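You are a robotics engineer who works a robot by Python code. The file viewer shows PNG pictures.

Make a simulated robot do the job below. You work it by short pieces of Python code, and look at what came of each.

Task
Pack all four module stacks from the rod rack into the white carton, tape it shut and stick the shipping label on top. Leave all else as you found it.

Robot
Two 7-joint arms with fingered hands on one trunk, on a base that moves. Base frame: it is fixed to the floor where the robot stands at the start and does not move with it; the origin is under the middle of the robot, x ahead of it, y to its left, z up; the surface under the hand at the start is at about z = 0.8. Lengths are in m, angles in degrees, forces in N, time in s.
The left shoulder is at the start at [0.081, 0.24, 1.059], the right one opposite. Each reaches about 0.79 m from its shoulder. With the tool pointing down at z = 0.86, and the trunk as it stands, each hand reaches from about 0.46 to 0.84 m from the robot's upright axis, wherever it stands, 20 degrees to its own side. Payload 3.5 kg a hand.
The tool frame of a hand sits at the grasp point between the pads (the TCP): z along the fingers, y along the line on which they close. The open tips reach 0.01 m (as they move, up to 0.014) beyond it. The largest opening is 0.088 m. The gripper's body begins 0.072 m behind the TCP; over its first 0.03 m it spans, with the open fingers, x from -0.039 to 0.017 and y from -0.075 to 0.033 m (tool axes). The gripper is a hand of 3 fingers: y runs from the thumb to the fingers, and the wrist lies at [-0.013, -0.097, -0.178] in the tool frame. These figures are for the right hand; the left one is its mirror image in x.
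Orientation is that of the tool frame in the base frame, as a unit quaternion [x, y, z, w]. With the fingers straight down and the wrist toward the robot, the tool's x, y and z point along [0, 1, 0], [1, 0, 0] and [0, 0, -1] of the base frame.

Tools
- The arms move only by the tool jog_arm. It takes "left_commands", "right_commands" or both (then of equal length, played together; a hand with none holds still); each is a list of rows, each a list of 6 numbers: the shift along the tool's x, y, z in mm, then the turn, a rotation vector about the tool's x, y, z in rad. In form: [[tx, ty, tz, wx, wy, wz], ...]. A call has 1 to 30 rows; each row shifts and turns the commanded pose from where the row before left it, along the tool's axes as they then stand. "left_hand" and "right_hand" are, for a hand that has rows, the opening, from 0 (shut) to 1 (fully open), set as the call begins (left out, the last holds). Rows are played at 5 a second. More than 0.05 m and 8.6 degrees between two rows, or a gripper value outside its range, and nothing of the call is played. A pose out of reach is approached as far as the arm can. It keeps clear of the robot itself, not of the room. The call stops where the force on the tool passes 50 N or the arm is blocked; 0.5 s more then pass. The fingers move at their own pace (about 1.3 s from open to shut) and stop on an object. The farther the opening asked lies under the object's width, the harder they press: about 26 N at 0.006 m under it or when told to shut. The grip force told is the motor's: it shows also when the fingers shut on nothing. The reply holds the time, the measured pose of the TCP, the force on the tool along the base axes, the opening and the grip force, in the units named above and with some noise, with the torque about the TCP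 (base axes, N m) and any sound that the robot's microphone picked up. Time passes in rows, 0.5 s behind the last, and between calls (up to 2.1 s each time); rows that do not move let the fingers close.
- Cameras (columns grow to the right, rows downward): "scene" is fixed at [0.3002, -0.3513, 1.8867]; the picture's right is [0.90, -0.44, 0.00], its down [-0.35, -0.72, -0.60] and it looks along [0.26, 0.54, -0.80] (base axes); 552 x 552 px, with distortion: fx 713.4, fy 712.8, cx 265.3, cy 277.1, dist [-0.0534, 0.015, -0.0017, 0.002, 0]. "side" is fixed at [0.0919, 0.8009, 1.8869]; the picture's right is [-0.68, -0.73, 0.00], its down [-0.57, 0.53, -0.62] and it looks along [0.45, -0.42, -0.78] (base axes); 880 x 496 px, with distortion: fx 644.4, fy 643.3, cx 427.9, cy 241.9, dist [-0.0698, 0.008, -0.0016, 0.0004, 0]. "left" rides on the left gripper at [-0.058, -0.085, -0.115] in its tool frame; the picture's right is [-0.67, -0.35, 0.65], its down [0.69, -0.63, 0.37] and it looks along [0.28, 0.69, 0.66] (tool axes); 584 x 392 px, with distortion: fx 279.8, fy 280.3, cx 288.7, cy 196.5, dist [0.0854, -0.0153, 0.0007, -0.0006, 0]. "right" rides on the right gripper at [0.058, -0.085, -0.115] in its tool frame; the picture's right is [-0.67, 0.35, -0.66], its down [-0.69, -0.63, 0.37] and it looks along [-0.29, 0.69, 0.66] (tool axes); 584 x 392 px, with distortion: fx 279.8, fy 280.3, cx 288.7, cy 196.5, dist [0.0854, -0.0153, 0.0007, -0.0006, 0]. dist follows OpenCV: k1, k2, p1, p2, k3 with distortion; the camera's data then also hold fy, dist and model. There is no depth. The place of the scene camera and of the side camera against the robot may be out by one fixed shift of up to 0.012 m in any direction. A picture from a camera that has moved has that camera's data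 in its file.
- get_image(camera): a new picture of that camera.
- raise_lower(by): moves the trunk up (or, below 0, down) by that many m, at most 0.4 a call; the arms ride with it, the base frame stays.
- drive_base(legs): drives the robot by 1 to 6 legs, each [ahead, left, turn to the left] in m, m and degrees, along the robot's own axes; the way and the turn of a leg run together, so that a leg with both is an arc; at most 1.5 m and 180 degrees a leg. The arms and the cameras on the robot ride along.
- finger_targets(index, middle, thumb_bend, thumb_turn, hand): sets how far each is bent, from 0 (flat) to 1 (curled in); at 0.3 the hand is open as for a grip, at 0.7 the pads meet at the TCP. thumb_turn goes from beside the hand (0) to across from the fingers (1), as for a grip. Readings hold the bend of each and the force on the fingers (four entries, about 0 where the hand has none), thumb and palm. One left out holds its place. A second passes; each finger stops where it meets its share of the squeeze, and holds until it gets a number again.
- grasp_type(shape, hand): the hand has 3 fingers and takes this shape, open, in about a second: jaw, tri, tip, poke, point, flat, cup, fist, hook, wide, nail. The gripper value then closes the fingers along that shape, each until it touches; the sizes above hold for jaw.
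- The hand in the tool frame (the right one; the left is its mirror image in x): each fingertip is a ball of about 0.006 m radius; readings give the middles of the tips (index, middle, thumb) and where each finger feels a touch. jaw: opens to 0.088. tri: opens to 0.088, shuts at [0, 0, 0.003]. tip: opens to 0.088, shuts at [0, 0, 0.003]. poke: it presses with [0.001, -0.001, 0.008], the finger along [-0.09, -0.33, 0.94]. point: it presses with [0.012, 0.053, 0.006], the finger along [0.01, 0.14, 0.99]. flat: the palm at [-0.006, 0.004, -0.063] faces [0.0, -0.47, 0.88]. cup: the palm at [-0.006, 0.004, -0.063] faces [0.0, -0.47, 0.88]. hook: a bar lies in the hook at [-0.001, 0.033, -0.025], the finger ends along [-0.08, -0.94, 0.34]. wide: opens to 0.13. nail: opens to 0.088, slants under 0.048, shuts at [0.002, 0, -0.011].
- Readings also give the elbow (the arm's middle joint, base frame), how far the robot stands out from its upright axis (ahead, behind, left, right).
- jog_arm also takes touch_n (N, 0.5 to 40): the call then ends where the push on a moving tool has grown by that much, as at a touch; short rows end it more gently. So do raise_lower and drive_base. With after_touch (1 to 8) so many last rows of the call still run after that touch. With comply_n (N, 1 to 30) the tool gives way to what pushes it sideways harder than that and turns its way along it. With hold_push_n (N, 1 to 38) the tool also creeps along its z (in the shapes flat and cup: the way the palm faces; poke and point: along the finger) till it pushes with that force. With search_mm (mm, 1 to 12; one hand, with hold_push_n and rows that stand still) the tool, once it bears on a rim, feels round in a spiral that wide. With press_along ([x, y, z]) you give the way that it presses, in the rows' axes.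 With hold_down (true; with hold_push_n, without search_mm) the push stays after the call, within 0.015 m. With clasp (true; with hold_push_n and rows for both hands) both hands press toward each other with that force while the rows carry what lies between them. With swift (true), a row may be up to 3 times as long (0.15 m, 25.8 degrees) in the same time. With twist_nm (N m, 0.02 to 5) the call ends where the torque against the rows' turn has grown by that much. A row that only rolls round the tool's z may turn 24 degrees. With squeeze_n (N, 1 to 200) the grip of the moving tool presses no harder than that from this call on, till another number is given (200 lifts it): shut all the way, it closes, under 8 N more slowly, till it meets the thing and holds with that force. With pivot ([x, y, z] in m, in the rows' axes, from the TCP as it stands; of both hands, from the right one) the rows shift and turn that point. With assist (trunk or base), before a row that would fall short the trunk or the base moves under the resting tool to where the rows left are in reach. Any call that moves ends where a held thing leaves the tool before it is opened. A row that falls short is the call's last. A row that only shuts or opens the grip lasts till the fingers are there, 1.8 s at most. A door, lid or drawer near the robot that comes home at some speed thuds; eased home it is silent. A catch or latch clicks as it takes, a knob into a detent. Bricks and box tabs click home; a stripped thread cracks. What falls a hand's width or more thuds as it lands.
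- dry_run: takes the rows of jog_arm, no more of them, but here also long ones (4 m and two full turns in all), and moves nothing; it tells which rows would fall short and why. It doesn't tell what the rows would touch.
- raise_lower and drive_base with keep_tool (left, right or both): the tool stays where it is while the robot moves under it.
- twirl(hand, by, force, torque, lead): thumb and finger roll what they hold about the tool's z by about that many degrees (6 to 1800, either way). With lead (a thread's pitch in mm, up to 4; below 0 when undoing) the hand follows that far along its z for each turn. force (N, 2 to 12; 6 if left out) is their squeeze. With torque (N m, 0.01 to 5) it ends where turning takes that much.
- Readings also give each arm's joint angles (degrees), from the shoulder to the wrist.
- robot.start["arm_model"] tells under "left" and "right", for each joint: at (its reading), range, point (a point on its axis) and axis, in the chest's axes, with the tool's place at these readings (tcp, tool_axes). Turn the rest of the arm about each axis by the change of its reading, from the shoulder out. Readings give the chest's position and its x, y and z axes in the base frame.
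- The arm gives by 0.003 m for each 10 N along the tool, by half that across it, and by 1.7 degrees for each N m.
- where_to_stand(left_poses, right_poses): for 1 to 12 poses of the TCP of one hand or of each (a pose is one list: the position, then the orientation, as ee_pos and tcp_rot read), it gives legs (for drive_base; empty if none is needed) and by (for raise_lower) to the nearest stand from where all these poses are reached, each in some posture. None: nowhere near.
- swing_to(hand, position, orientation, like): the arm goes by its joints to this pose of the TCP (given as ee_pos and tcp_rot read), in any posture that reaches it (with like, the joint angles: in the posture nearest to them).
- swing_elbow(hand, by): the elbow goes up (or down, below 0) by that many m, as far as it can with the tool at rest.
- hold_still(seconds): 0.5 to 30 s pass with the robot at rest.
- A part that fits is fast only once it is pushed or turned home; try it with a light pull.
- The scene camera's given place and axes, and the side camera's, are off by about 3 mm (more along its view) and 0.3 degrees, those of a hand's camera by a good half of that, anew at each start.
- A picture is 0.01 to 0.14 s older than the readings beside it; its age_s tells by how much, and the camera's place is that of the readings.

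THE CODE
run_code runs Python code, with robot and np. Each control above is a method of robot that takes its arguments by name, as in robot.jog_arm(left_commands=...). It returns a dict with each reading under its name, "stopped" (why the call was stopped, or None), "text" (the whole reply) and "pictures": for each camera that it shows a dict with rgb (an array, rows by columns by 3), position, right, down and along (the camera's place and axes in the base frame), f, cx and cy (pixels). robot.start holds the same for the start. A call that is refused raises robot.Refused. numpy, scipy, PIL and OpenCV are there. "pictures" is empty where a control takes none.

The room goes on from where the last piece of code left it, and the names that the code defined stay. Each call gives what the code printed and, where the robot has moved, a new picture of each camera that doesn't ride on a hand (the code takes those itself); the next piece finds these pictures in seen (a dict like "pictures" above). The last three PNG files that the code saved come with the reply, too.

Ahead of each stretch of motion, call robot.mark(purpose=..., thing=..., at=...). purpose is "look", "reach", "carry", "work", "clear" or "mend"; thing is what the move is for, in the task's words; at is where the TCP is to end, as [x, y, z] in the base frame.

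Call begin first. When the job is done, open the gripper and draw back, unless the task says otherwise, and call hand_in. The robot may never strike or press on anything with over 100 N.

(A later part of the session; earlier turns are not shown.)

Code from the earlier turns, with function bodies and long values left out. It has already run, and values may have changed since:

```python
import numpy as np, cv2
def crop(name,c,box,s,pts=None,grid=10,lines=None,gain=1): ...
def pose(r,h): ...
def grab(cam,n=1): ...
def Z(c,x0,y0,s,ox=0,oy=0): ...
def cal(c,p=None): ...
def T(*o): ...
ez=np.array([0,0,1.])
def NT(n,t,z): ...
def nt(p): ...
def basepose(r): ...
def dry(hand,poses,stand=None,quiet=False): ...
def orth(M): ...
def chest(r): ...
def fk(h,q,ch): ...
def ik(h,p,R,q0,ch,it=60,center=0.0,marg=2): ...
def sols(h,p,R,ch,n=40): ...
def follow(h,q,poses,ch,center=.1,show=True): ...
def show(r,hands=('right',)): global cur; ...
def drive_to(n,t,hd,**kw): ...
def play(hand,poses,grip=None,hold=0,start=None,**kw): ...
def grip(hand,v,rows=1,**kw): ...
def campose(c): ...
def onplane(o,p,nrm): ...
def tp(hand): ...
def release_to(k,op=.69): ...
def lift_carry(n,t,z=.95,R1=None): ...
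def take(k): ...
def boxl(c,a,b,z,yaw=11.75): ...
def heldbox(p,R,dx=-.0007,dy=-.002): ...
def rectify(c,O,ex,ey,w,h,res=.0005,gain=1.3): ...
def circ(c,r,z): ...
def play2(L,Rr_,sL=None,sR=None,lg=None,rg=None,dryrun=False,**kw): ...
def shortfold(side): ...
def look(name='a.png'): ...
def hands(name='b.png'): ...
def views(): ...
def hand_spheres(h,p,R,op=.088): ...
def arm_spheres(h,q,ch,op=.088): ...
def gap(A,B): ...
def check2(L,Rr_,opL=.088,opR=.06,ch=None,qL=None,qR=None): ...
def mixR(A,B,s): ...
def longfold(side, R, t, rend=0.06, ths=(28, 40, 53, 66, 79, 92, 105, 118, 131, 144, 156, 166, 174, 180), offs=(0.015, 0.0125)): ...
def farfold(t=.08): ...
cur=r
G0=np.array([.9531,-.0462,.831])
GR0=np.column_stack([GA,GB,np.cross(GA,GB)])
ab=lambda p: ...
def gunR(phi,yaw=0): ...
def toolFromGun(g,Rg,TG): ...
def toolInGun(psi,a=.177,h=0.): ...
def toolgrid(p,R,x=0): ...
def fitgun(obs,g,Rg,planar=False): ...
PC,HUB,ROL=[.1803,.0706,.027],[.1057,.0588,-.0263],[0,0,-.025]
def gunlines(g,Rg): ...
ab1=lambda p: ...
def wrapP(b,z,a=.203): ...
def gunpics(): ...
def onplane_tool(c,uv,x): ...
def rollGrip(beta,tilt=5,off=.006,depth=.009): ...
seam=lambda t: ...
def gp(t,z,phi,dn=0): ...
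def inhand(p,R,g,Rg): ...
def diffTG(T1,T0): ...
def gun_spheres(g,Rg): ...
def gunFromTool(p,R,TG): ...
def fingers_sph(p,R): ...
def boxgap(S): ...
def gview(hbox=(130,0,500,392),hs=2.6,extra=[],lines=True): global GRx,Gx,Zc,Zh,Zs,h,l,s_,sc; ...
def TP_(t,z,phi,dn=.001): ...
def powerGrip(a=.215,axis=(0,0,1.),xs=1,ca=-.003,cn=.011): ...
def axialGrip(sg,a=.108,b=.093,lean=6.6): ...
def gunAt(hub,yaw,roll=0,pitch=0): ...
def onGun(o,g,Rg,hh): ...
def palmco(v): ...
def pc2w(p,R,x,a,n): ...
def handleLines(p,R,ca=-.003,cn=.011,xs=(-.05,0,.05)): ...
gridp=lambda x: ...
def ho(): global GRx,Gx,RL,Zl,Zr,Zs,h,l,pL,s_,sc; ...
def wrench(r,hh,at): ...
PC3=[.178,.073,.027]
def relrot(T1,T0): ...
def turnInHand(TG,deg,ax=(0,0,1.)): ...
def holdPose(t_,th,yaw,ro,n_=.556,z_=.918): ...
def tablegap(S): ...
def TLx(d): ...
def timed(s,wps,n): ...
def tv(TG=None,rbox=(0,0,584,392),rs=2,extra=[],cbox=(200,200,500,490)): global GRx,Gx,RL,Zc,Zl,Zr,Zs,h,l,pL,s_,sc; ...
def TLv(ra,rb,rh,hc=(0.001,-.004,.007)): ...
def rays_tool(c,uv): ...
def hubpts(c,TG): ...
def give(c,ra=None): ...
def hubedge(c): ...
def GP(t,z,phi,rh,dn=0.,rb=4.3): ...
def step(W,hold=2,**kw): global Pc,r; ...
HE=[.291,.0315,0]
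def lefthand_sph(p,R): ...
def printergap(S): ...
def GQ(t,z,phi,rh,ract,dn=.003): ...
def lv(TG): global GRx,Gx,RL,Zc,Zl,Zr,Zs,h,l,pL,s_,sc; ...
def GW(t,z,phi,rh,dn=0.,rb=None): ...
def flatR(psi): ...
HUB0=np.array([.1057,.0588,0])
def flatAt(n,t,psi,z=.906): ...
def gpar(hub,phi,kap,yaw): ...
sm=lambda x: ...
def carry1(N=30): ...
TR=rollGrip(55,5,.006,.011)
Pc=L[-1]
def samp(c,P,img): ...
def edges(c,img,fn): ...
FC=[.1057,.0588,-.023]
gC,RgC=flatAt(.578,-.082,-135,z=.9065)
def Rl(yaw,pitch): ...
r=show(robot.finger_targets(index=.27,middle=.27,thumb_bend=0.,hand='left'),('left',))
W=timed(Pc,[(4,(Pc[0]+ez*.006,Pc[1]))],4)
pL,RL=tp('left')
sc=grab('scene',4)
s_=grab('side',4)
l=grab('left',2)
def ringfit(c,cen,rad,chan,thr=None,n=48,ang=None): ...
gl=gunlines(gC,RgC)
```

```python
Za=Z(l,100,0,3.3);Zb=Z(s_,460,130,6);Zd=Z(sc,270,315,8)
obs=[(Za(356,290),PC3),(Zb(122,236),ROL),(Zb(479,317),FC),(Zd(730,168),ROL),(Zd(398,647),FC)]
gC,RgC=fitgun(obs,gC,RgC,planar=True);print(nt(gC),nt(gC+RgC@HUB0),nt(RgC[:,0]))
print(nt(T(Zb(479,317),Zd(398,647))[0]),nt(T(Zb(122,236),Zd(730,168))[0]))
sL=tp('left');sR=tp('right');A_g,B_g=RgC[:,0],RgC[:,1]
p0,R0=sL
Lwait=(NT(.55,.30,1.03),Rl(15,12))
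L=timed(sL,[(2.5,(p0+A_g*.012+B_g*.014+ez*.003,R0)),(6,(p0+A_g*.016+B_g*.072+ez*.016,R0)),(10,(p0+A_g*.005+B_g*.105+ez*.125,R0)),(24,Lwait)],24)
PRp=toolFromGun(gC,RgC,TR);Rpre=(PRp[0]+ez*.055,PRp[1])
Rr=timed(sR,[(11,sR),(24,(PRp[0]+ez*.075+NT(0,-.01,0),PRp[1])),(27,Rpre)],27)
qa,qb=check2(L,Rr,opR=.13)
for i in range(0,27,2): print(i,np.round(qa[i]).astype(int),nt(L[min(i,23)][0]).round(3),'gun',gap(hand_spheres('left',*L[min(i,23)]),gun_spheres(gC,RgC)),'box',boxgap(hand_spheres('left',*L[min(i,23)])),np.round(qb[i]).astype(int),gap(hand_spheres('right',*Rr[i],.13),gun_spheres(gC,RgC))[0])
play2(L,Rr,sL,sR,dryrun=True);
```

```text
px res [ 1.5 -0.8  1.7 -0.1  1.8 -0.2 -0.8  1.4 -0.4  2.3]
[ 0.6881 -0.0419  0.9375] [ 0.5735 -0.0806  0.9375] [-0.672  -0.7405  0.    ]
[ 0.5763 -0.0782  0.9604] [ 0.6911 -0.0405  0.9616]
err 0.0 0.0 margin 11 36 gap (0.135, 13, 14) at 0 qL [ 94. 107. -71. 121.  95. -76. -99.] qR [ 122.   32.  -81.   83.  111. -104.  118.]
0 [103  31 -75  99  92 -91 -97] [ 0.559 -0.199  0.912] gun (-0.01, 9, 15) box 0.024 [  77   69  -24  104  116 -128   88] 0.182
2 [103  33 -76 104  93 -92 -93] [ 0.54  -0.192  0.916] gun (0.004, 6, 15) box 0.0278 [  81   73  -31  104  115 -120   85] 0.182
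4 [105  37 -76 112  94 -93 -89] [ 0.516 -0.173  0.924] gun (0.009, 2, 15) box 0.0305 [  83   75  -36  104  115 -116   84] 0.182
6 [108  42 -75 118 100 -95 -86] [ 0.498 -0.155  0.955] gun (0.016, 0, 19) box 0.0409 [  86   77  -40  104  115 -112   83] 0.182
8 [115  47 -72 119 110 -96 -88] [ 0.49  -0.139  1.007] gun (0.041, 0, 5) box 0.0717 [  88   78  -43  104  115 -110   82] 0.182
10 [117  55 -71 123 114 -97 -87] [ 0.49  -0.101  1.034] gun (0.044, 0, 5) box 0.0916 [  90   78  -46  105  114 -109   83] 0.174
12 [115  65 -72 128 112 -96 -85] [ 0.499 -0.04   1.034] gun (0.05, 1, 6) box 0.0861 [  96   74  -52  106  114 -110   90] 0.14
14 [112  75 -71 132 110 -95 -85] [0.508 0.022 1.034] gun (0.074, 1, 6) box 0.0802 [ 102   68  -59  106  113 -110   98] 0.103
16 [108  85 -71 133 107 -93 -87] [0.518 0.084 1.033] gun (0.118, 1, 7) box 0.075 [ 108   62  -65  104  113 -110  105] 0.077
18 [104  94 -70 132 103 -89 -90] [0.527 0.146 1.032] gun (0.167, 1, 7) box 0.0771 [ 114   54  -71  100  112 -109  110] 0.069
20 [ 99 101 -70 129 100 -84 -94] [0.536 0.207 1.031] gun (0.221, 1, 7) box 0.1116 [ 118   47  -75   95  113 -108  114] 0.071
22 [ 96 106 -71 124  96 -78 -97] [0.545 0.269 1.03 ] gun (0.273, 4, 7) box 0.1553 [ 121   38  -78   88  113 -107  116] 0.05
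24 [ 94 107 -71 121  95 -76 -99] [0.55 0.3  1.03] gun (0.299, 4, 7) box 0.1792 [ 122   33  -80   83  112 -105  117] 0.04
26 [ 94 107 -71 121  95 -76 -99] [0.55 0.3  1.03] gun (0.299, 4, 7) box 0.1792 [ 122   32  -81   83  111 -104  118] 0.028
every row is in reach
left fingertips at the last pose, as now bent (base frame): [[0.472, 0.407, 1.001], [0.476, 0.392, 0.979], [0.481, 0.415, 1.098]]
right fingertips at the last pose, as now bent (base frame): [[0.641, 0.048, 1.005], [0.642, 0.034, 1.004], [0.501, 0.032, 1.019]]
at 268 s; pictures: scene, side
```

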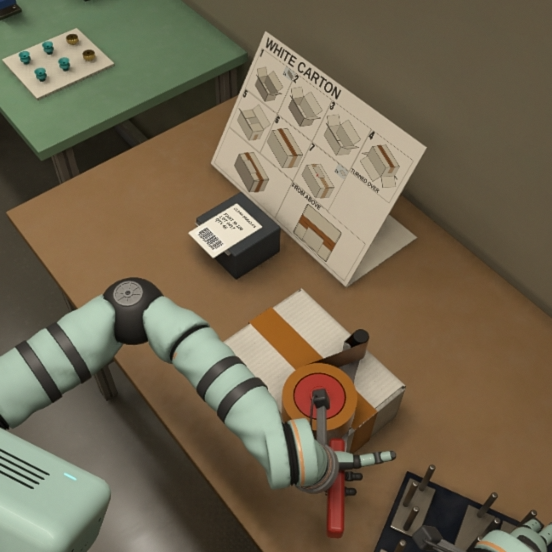

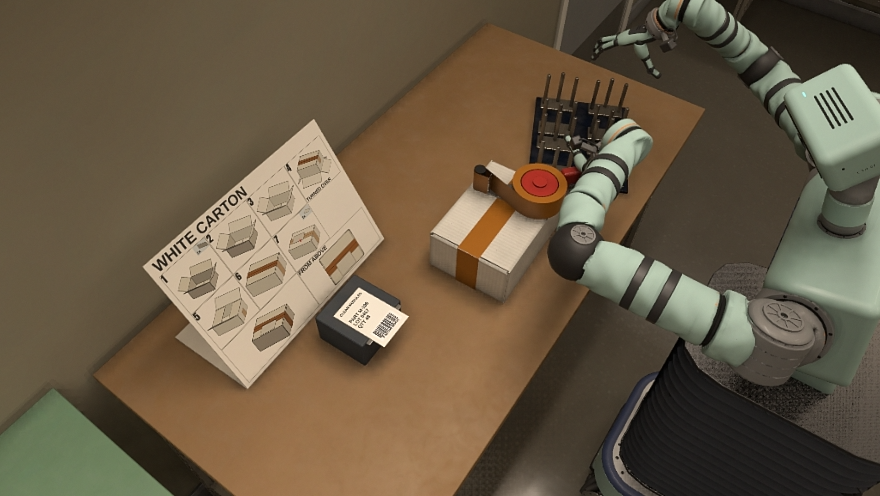

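```python
robot.mark(purpose='reach',thing='tape gun (right hand), to put it back',at=[float(x) for x in Rr[-1][0]])
r=play2(L,Rr,sL,sR);Pc=L[-1];PcR=Rr[-1];print(r['left_bend'])
h=grab('right',3);sc=grab('scene',4);s_=grab('side',4)
gl=gunlines(gC,RgC);pts=[gC+RgC@np.array(x) for x in (ROL,HUB,PC3,FC,HE)]
crop('a.png',cal(h),(0,0,584,392),1.8,gain=1.2,grid=50,lines=gl,pts=pts)
crop('b.png',cal(s_),(460,130,640,280),6,gain=1.3,lines=gl);crop('c.png',cal(sc),(250,310,420,550),4.4,gain=1.2,lines=gl)
```

```text
t 274.4 stopped: None | base [0.0235, -0.1144, 11.8]
left ntz [0.5523 0.296  1.0311] z [ 0.94  0.25 -0.21] y [-0.2  -0.05 -0.98] F [0.7 0.2 0.3] M [-0.01  0.03  0.02] w 0.1036 g 0.1 ff [0.0, 0.0, 0.1, 0.0, 0.0, 0.0] q [ 92 106 -67 122  96 -79 -97]
right ntz [ 0.5667 -0.0772  1.0002] z [-0.09  0.01 -1.  ] y [ 0.99 -0.12 -0.09] F [ 0.6 -0.6  0.5] M [-0.04  0.01  0.03] w 0.1294 g 0.1 ff [0.0, 0.1, 0.0, 0.0, 0.0, 0.0] q [ 104   24  -53   83  106 -135  127]
  > left joints allow a turn about the tool's z of: [160.0, -80.0]
  > right joints allow a turn about the tool's z of: [50.0, -130.0]
[0.28, 0.27, 0.0, 0.96]
at 274 s; pictures: scene, side, a.png, b.png, c.png
```

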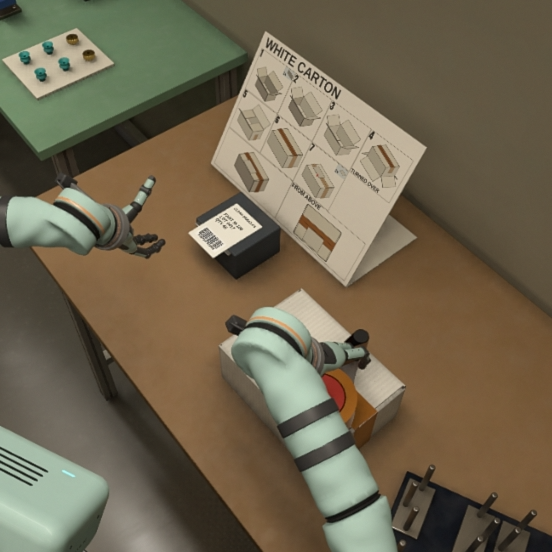

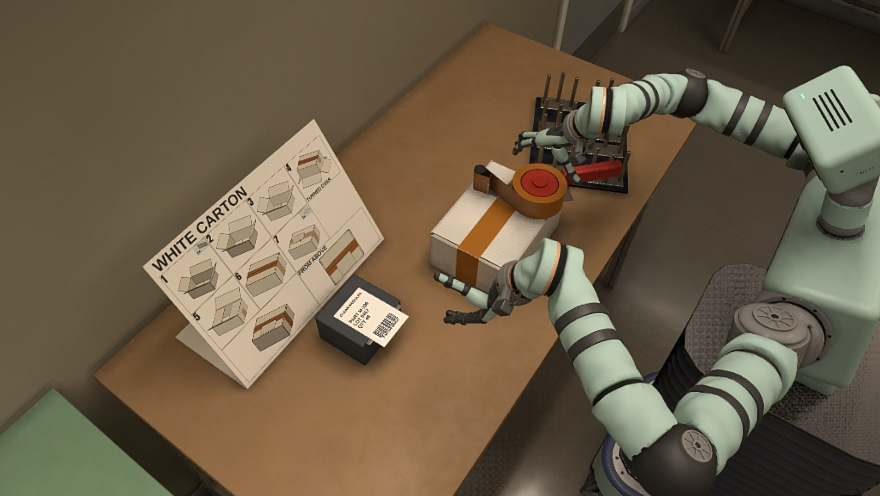

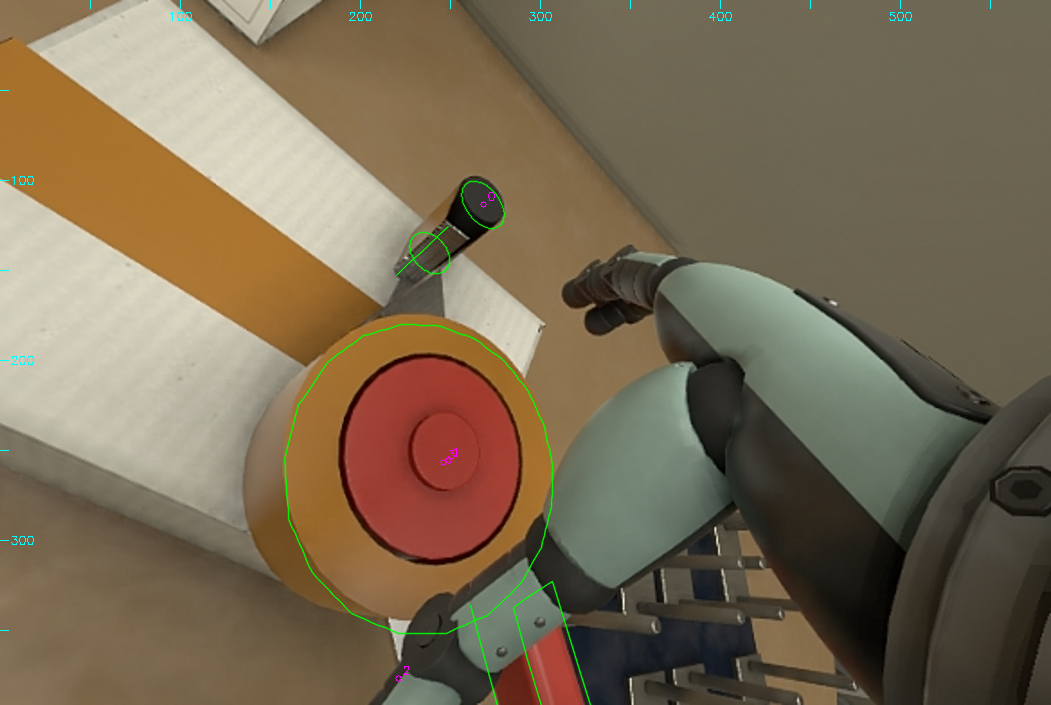

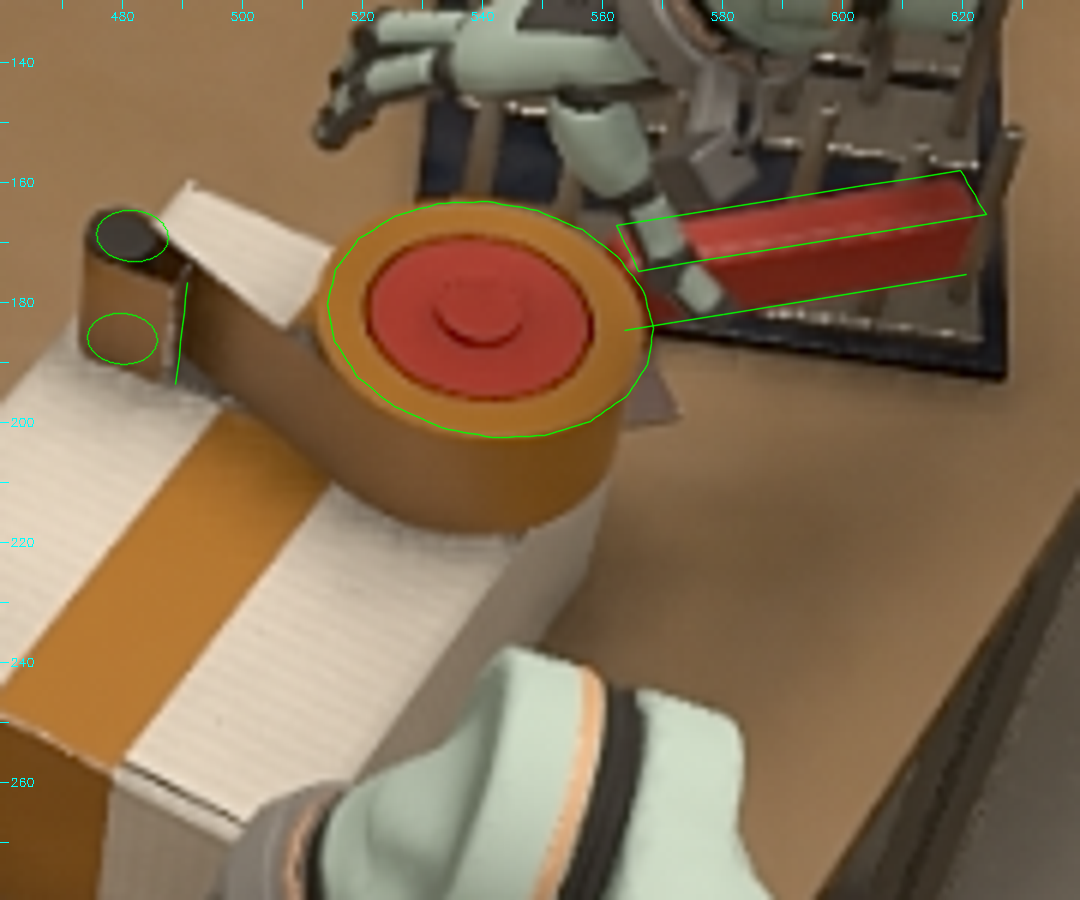

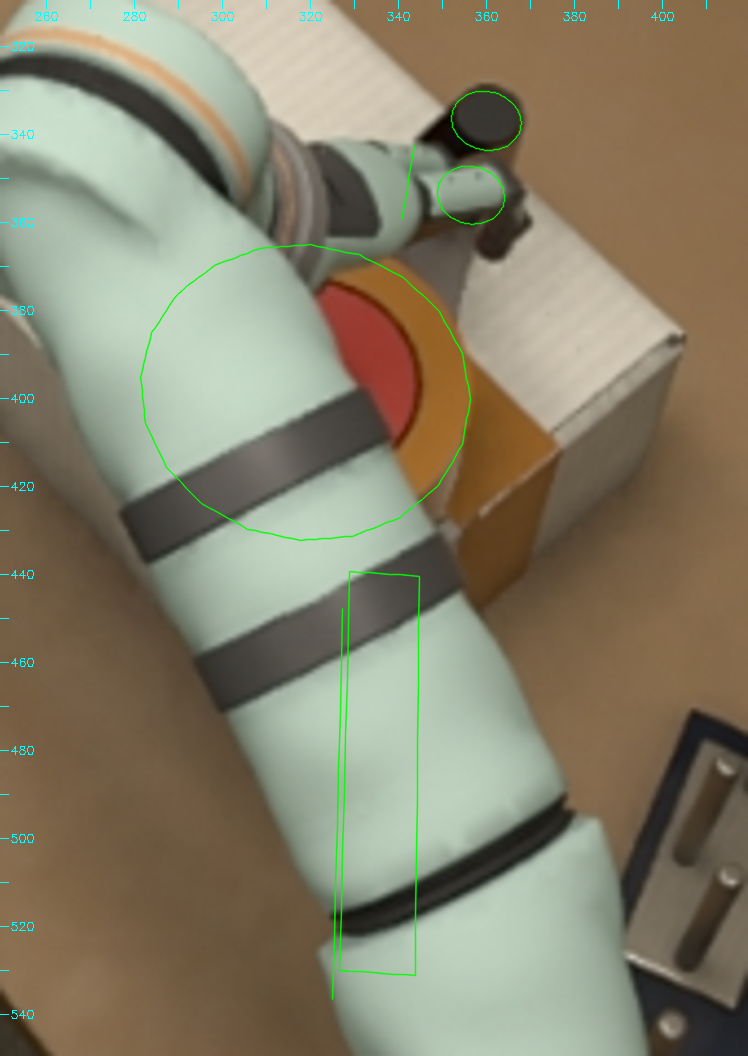

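```python
Za=Z(h,0,0,1.8)
obs=[(Za(445,451),HUB),(Za(480,202),ROL),(Zb(122,236),ROL),(Zb(479,317),FC),(Zd(730,168),ROL),(Zd(398,647),FC)]
gC,RgC=fitgun(obs,gC,RgC,planar=True);print(nt(gC),nt(gC+RgC@HUB0),nt(RgC[:,0]))
PRp=toolFromGun(gC,RgC,TR);sR=tp('right');print(nt(PRp[0]),'cmd-meas',nt(PcR[0]-sR[0]))
W=timed(PcR,[(2,(PRp[0]+ez*.035,PRp[1])),(5,PRp)],5)
robot.mark(purpose='reach',thing='tape gun',at=[float(x) for x in PRp[0]])
r=play('right',W,start=PcR,hold=0);PcR=W[-1]
print('err',nt(pose(r,'right')[0]-PRp[0]))
```

```text
px res [ 0.   0.6  1.3 -1.6  0.3 -0.1  0.3  0.2 -0.5 -0.1 -0.6  0.3]
[ 0.6903 -0.0402  0.9375] [ 0.5754 -0.0781  0.9375] [-0.6775 -0.7355  0.    ]
[ 0.5693 -0.0763  0.946 ] cmd-meas [-0.0001 -0.0021  0.0018]
t 275.9 stopped: None | base [0.0235, -0.1144, 11.8]
right ntz [ 0.5673 -0.0781  0.9446] z [-0.09  0.01 -1.  ] y [ 0.99 -0.12 -0.09] F [-0.9 -1.   0. ] M [-0.04 -0.    0.01] w 0.1295 g 0.0 ff [0.1, 0.1, 0.0, 0.1, 0.1, 0.0] q [  96   23  -54   86   97 -131  126]
  > right joints allow a turn about the tool's z of: [60.0, -140.0]
err [-0.002  -0.0018 -0.0014]
at 276 s; pictures: scene, side
```

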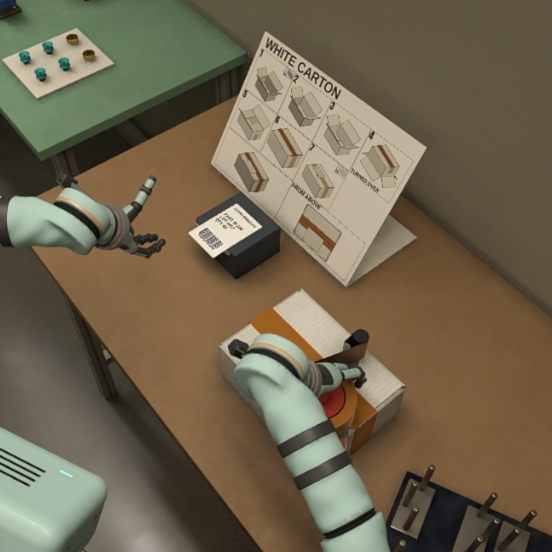

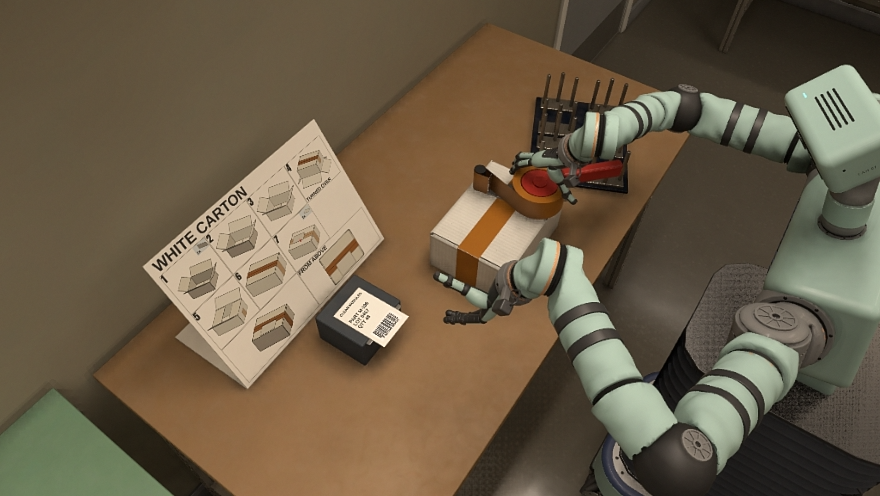

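```python
sR=tp('right');PF=toolFromGun(G0,GR0,TR)
b_,B_=basepose(cur);stand=(.155,-.125,11.8);shift=NT(stand[0],stand[1],0)-b_*[1,1,0];print(nt(b_),nt(shift))
Pover=(PF[0]-shift+ez*.155,PF[1])
W=timed(PcR,[(5,(PcR[0]+ez*.055,PcR[1])),(20,Pover)],20)
w_,m_,lg_=follow('right',np.array(cur['right_joint angles']),W,chest(cur),show=False);print(w_,m_,np.round(lg_[-1]))
dry('right',W+[(PF[0]-shift,PF[1])])
r=grip('right',0.,rows=1)
print(r['right_fingertips'],r.get('right_touch'))
```

```text
[-0.0002 -0.1168  0.    ] [ 0.1552 -0.0082  0.    ]
1.4008350146651042e-10 37.746506732783914 [ 97.  44. -42.  41. 111. -98.   4.]
every row is in reach
right fingertips at the last pose, as now bent (base frame): [[0.81, -0.133, 0.846], [0.821, -0.141, 0.845], [0.729, -0.249, 0.859]]
t 278.4 stopped: None | base [0.0235, -0.1144, 11.8]
right ntz [ 0.5669 -0.0772  0.9454] z [-0.09  0.   -1.  ] y [ 0.99 -0.12 -0.09] F [ 1.3 -0.2  3. ] M [-0.02 -0.12  0.02] w 0.115 g 25.8 ff [13.4, 9.1, 0.0, 0.0, 20.7, 0.0] q [  97   23  -54   86   97 -131  126]
  > left_mean force: [0.18, -0.02, 0.11]
  > right_mean force: [0.84, 0.19, 0.98]
  > right_touch: [[0.0053, 0.0587, -0.0189], [-0.0095, 0.0601, -0.0039], [-0.0001, -0.0475, -0.0089]]
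  > right joints allow a turn about the tool's z of: [60.0, -140.0]
[[0.005, 0.0636, -0.0086], [-0.0102, 0.0619, -0.0049], [0.0, -0.0528, -0.0019]] [[0.0053, 0.0587, -0.0189], [-0.0095, 0.0601, -0.0039], [-0.0001, -0.0475, -0.0089]]
at 278 s; pictures: scene, side
```

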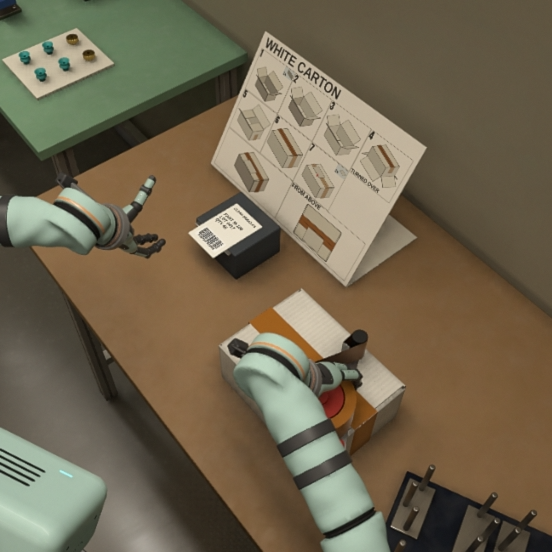

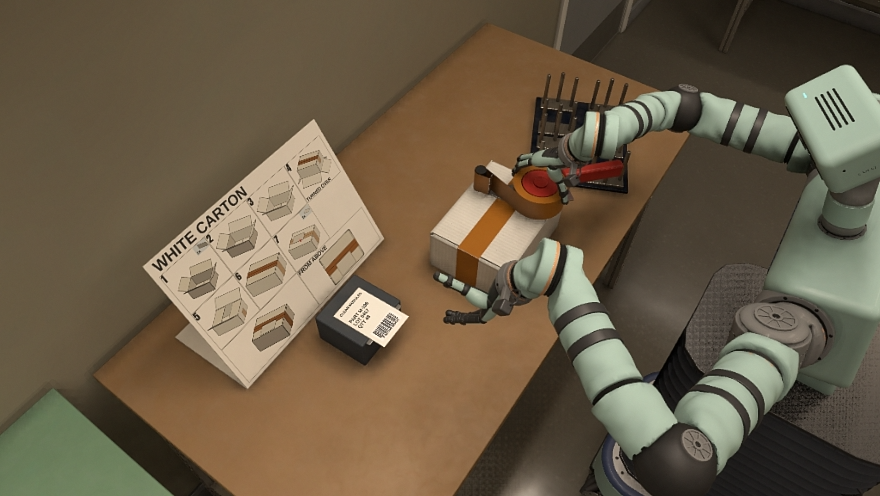

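```python
h0=grab('right',2);p0,R0=campose(h0);TRa=inhand(p0,R0,gC,RgC)
W=timed(PcR,[(4,(PcR[0]+ez*.035,PcR[1]))],4)
robot.mark(purpose='carry',thing='tape gun, back to its place',at=[float(x) for x in PF[0]])
r=play('right',W,start=PcR,hold=0);PcR=W[-1]
h=grab('right',2);s_=grab('side',3);p1,R1=campose(h);g1,Rg1=gunFromTool(p1,R1,TRa);gl=gunlines(g1,Rg1)
crop('a.png',cal(h0),(100,50,450,392),2.6,gain=1.2,grid=50,lines=gunlines(gC,RgC))
crop('c.png',cal(h),(100,50,450,392),2.6,gain=1.2,grid=50,lines=gl)
crop('b.png',cal(s_),(460,110,640,240),6,gain=1.3,lines=gl)
```

```text
t 279.5 stopped: None | base [0.0235, -0.1144, 11.8]
right ntz [ 0.5679 -0.0766  0.9806] z [-0.09  0.01 -1.  ] y [ 0.99 -0.13 -0.09] F [ 0.1 -0.4 -4.2] M [ 0.08  0.   -0.02] w 0.1133 g 25.9 ff [12.3, 8.8, 0.1, 0.0, 20.2, 0.0] q [ 102   24  -54   84  103 -134  127]
  > right_touch: [[0.0044, 0.0591, -0.0117], [-0.0092, 0.0577, -0.0043], [-0.0009, -0.0485, -0.0092]]
  > right joints allow a turn about the tool's z of: [50.0, -130.0]
at 279 s; pictures: scene, side, a.png, c.png, b.png
```

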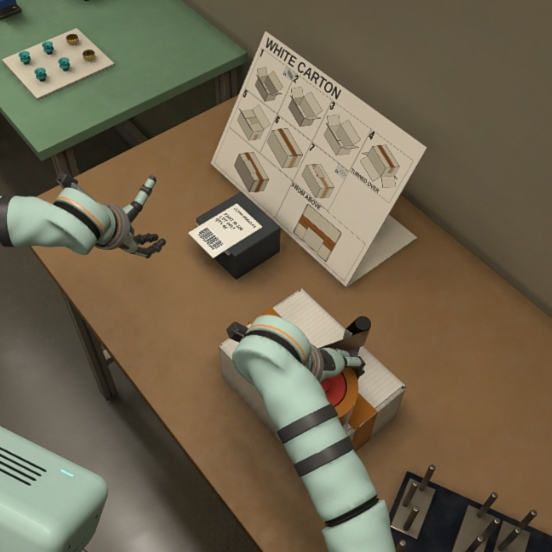

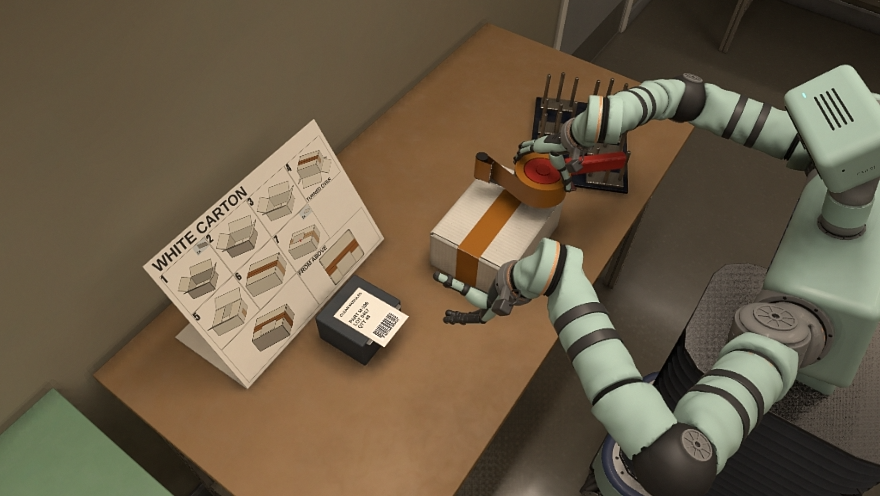

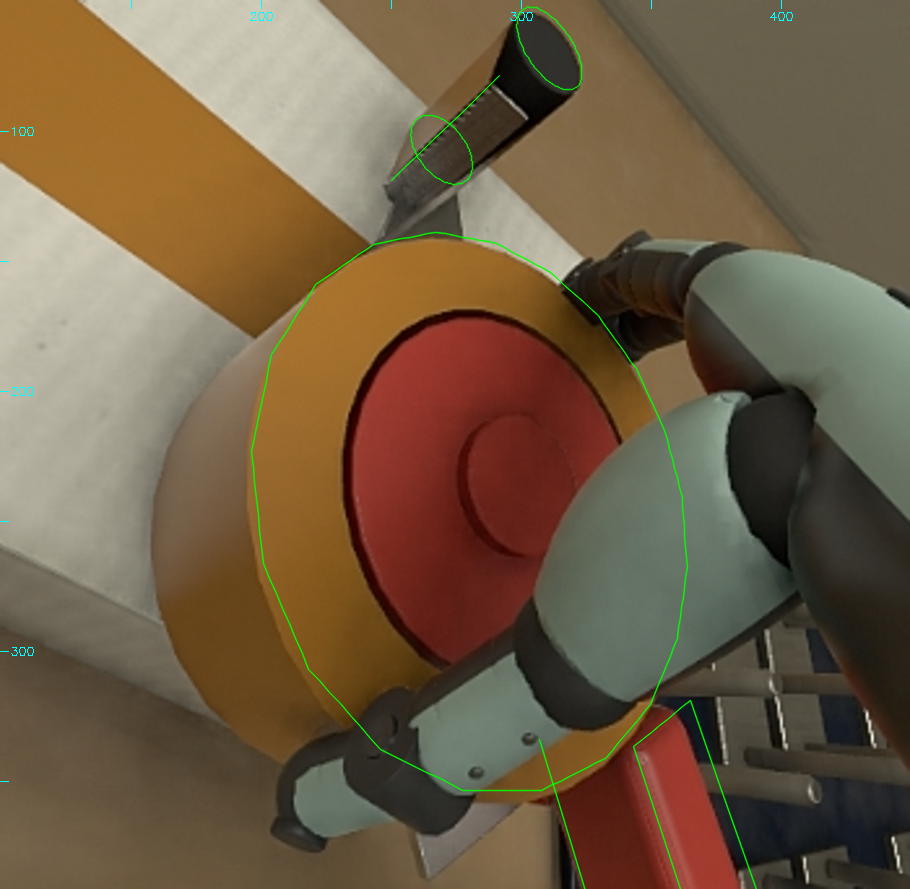

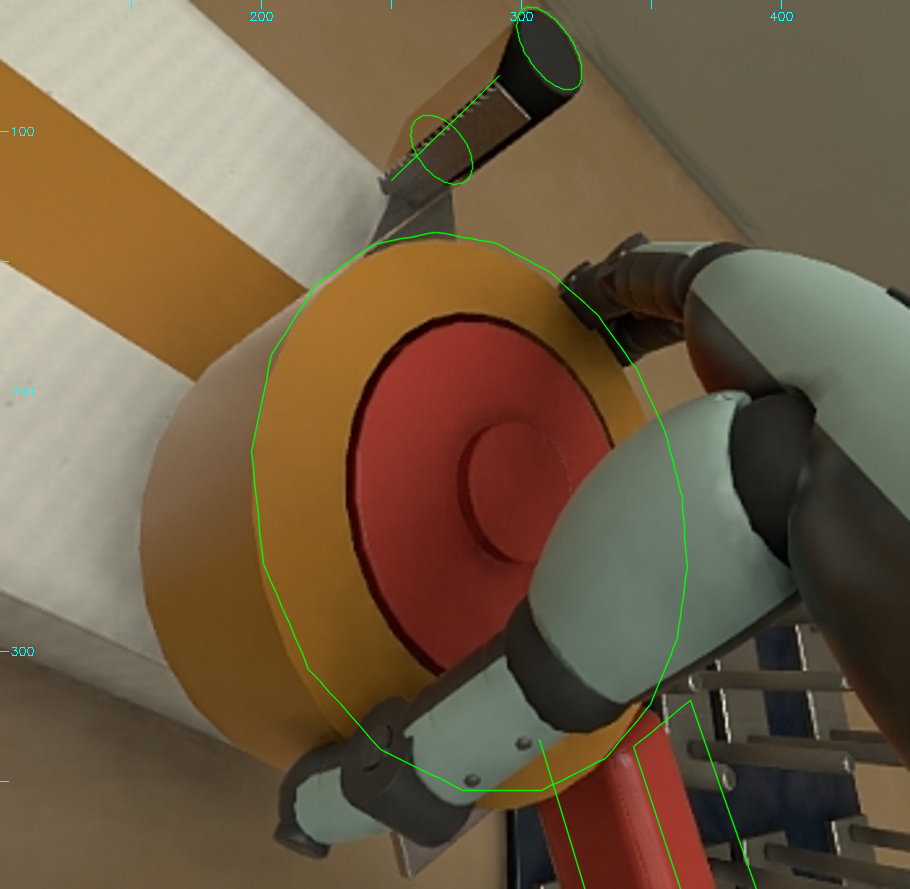

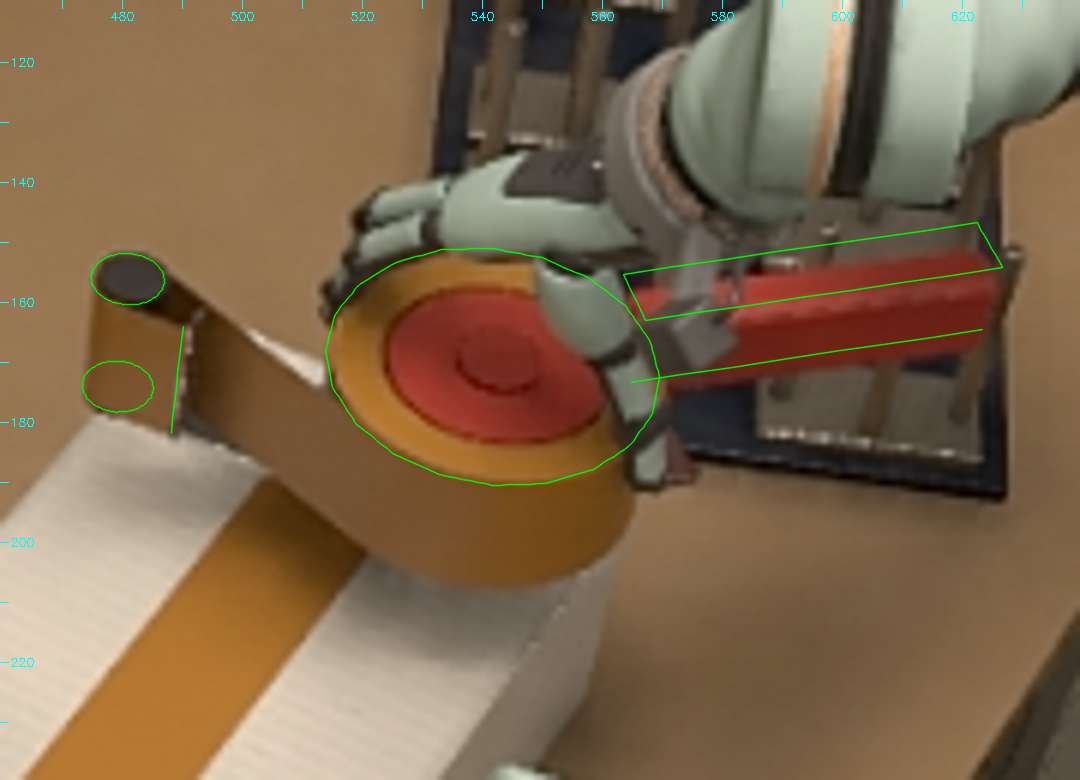

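```python
PF=toolFromGun(G0,GR0,TRa);Pover=(PF[0]-shift+ez*.155,PF[1])
W=timed(PcR,[(2,(PcR[0]+ez*.018+NT(.004,-.008,0),PcR[1])),(14,Pover)],14)
r=play('right',W,start=PcR,hold=0);PcR=W[-1]
if not r['stopped']:
    r=drive_to(*stand)
h=grab('right',2);s_=grab('side',3);p1,R1=campose(h);g1,Rg1=gunFromTool(p1,R1,TRa);gl=gunlines(g1,Rg1)
print(nt(p1),nt(PF[0]),r.get('right_touch'))
crop('c.png',cal(h),(0,0,584,392),1.8,gain=1.2,grid=50,lines=gl+gunlines(G0,GR0)[:4])
crop('b.png',cal(s_),(400,0,620,160),5,gain=1.3,lines=gl+gunlines(G0,GR0)[:4])
```

```text
t 283.2 stopped: None | base [0.0235, -0.1144, 11.8]
right ntz [ 0.7182 -0.3461  0.9925] z [-0.07 -0.07 -1.  ] y [ 0.74  0.67 -0.1 ] F [-0.1  0.6 -5.1] M [0.06 0.02 0.01] w 0.1121 g 26.3 ff [11.7, 9.6, 0.0, 0.1, 20.1, 0.0] q [  93   38  -20   42   96 -109    7]
  > right_touch: [[0.0038, 0.0577, -0.0102], [-0.0089, 0.0576, -0.0034], [-0.0016, -0.0483, -0.0084]]
  > right joints allow a turn about the tool's z of: [110.0, -10.0]
t 285.3 stopped: None | base [0.1828, -0.0917, 11.4]
right ntz [ 0.8781 -0.3574  0.9922] z [-0.07 -0.07 -1.  ] y [ 0.74  0.66 -0.1 ] F [ 0.2 -0.4 -3.7] M [ 0.02  0.04 -0.02] w 0.1123 g 26.3 ff [11.6, 9.5, 0.1, 0.0, 19.9, 0.0] q [  93   38  -20   42   96 -109    7]
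left ntz [0.7165 0.2841 1.0327] z [ 0.95  0.25 -0.2 ] y [-0.2  -0.05 -0.98] F [ 0.3 -0.1  0.1] M [-0.01  0.01  0.  ] w 0.1036 g 0.1 ff [0.0, 0.0, 0.0, 0.1, 0.0, 0.1] q [ 92 106 -67 122  96 -78 -97]
  > right_touch: [[0.0041, 0.0578, -0.0104], [-0.0085, 0.0569, -0.0033], [-0.0005, -0.0479, -0.0078]]
[ 0.8773 -0.357   0.9912] [ 0.8719 -0.356   0.8386] [[0.0041, 0.0578, -0.0104], [-0.0085, 0.0569, -0.0033], [-0.0005, -0.0479, -0.0078]]
at 285 s; pictures: scene, side, c.png, b.png
```

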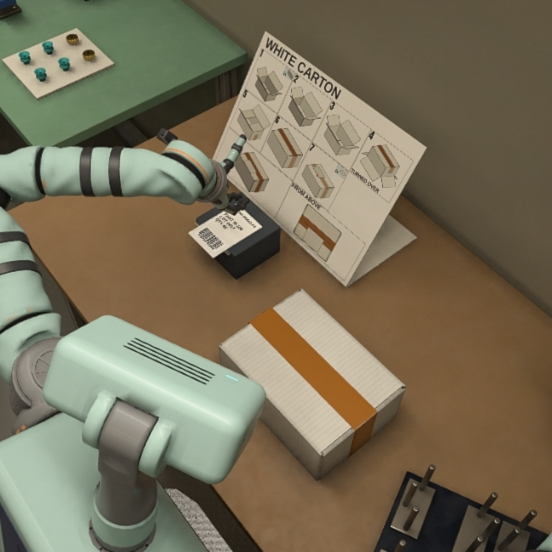

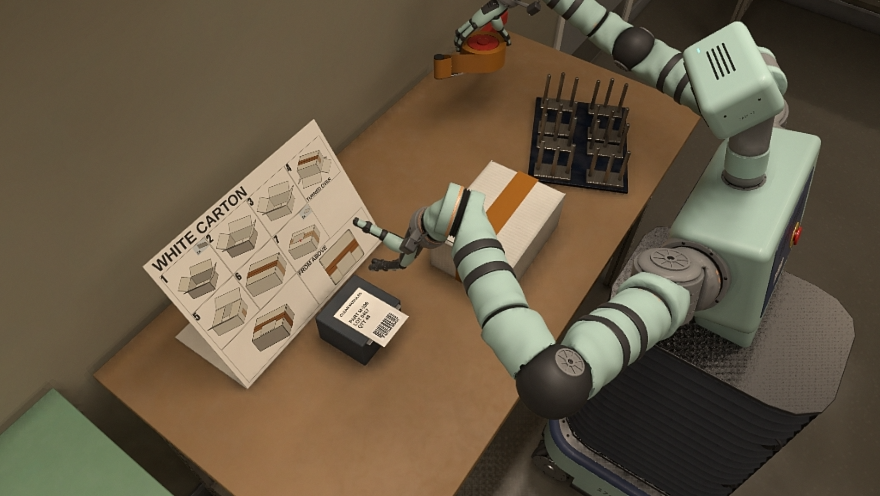

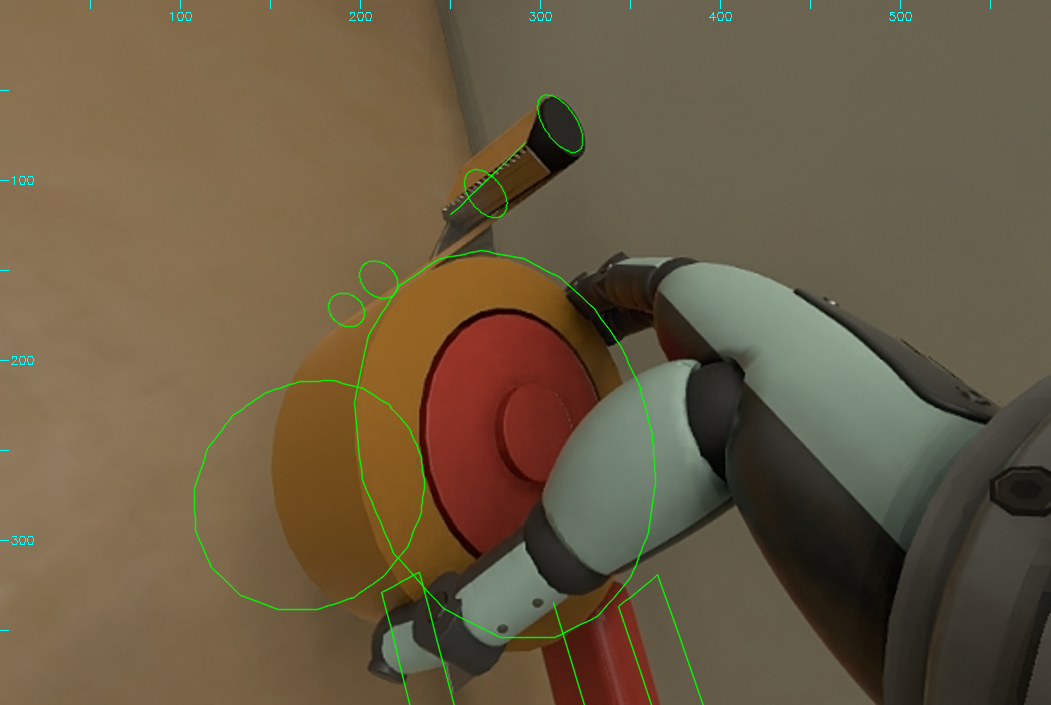

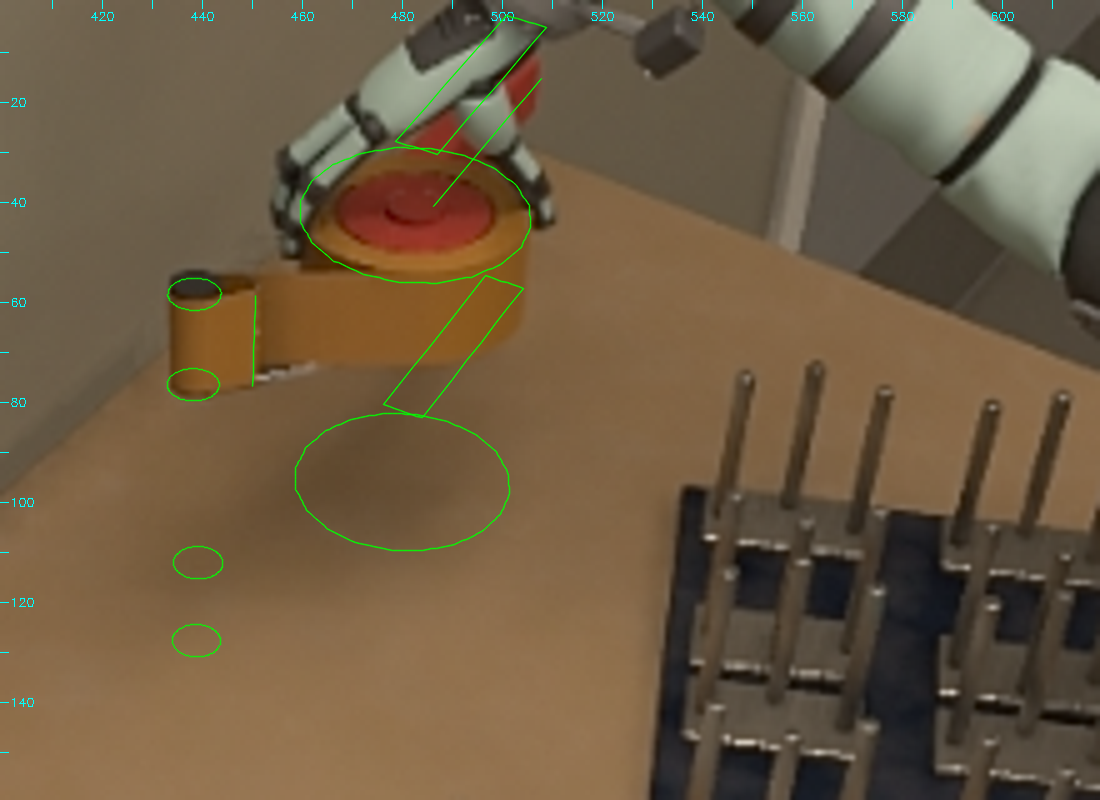

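```python
sR=tp('right');qR=np.array(cur['right_joint angles']);ch=chest(cur)
print('elbow',nt(np.array(cur['right_elbow'])),'chest',nt(ch[0]))
Pdn=(PF[0]+ez*.002,PF[1])
W=timed(sR,[(7,(Pdn[0]+ez*.018,Pdn[1])),(11,Pdn)],11)
w_,m_,lg_=follow('right',qR,W,ch,show=False)
def rackgap(S):
    q=nt(S[:,:3]);d=np.abs(q-[.60,-.385,.85])-[.15,.145,.055]
    return round(float((np.linalg.norm(np.maximum(d,0),axis=1)+np.minimum(d.max(1),0)-S[:,3]).min()),4)
for q in [qR]+lg_[1::3]:
    pts_=fk('right',q,ch)[2];print(np.round(q),nt(pts_[3]).round(3),nt(pts_[5]).round(3),rackgap(arm_spheres('right',q,ch,.11)))
rr=dry('right',W);print({k:v for k,v in rr.items() if k not in('text','pictures')})
for j3 in(-40,-20,0,20):
    q0=lg_[-1].copy();q0[2]=j3;q,e=ik('right',*Pdn,q0,ch);print(np.round(q),nt(fk('right',q,ch)[2][3]).round(3),rackgap(arm_spheres('right',q,ch,.11)))
```

```text
elbow [ 0.5603 -0.4471  1.0677] chest [ 0.2093 -0.1286  1.0648]
[  93.   38.  -20.   42.   96. -109.    7.] [ 0.559 -0.446  1.069] [ 0.822 -0.421  1.182] 0.1085
[  88.   37.  -20.   46.   94. -104.    5.] [ 0.556 -0.451  1.041] [ 0.824 -0.419  1.139] 0.0808
[ 81.  37. -21.  49.  91. -98.   2.] [ 0.548 -0.459  1.005] [ 0.822 -0.419  1.082] 0.045
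[ 77.  35. -21.  50.  89. -93.  -1.] [ 0.542 -0.46   0.983] [ 0.82  -0.419  1.04 ] 0.0228
[ 76.  35. -21.  49.  88. -91.  -3.] [ 0.54  -0.459  0.976] [ 0.82  -0.419  1.026] 0.0165
every row is in reach
right fingertips at the last pose, as now bent (base frame): [[0.959, -0.119, 0.842], [0.969, -0.129, 0.838], [0.895, -0.215, 0.846]]
{'stopped': None, 'every row is in reach': '', 'right fingertips at the last pose, as now bent (base frame)': [[0.959, -0.119, 0.842], [0.969, -0.129, 0.838], [0.895, -0.215, 0.846]]}
[ 78.  39. -31.  49.  95. -86.  -3.] [ 0.54  -0.47   0.989] 0.0294
[ 76.  35. -21.  49.  87. -91.  -3.] [ 0.54  -0.458  0.976] 0.0156
[ 75.  30. -10.  49.  80. -96.  -4.] [ 0.541 -0.444  0.965] 0.0046
[  74.   26.   -1.   49.   73. -101.   -5.] [ 0.541 -0.428  0.957] -0.0035
at 285 s; pictures: scene, side
```

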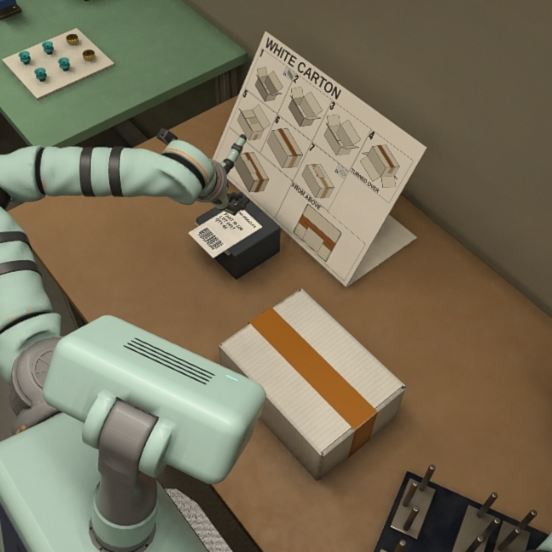

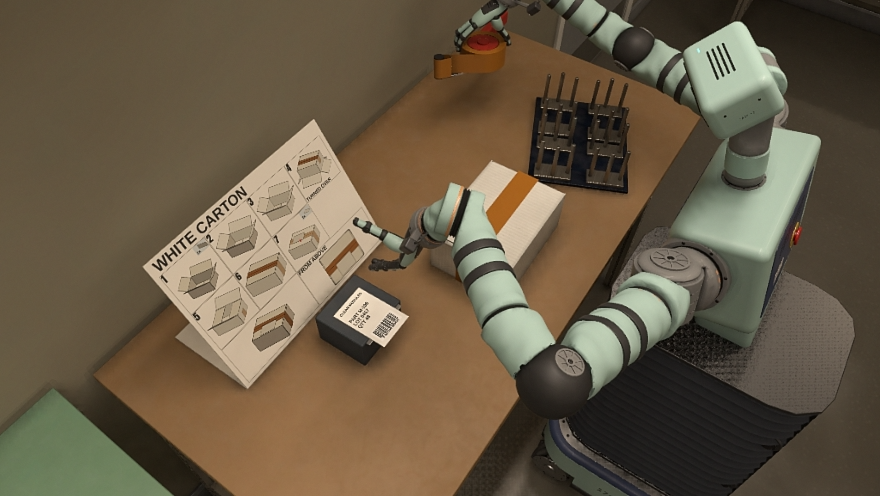

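```python
robot.mark(purpose='carry',thing='tape gun, back to its place',at=[float(x) for x in PF[0]])
r=show(robot.swing_elbow(hand='right',by=.04));print(nt(np.array(r['right_elbow'])))
sR=tp('right')
W=timed(sR,[(7,(Pdn[0]+ez*.03,Pdn[1]))],7)
r=play('right',W,start=sR);PcR=W[-1]
qR=np.array(r['right_joint angles']);print(nt(np.array(r['right_elbow'])),rackgap(arm_spheres('right',qR,chest(r),.11)),r.get('right_touch'),nt(pose(r,'right')[0]-PcR[0]))
```

```text
t 286.3 stopped: None | base [0.1826, -0.0917, 11.4]
right ntz [ 0.8781 -0.3578  0.9917] z [-0.07 -0.07 -1.  ] y [ 0.74  0.66 -0.1 ] F [ 0.2  0.9 -3.8] M [0.03 0.04 0.03] w 0.1123 g 25.8 ff [9.9, 9.5, 0.0, 0.0, 18.3, 0.0] q [100  47 -52  43 118 -94   3]
  > right_touch: [[0.0044, 0.0584, -0.0094], [-0.0086, 0.0569, -0.0031], [-0.0003, -0.0488, -0.0082]]
[ 0.5461 -0.4695  1.1035]
t 288.7 stopped: None | base [0.1826, -0.0917, 11.4]
right ntz [ 0.8709 -0.3556  0.871 ] z [-0.06 -0.06 -1.  ] y [ 0.74  0.67 -0.09] F [ 0.1 -0.  -2.9] M [0.03 0.05 0.01] w 0.1122 g 26.0 ff [9.6, 9.4, 0.1, 0.0, 17.7, 0.0] q [ 86  47 -52  52 110 -78  -2]
  > right_touch: [[0.0049, 0.0577, -0.0101], [-0.0089, 0.0571, -0.0034], [0.0002, -0.0486, -0.007]]
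  > right joints allow a turn about the tool's z of: [110.0, -20.0]
[ 0.5374 -0.4913  1.0382] 0.0658 [[0.0049, 0.0577, -0.0101], [-0.0089, 0.0571, -0.0034], [0.0002, -0.0486, -0.007]] [-0.001   0.0004  0.0004]
at 289 s; pictures: scene, side
```

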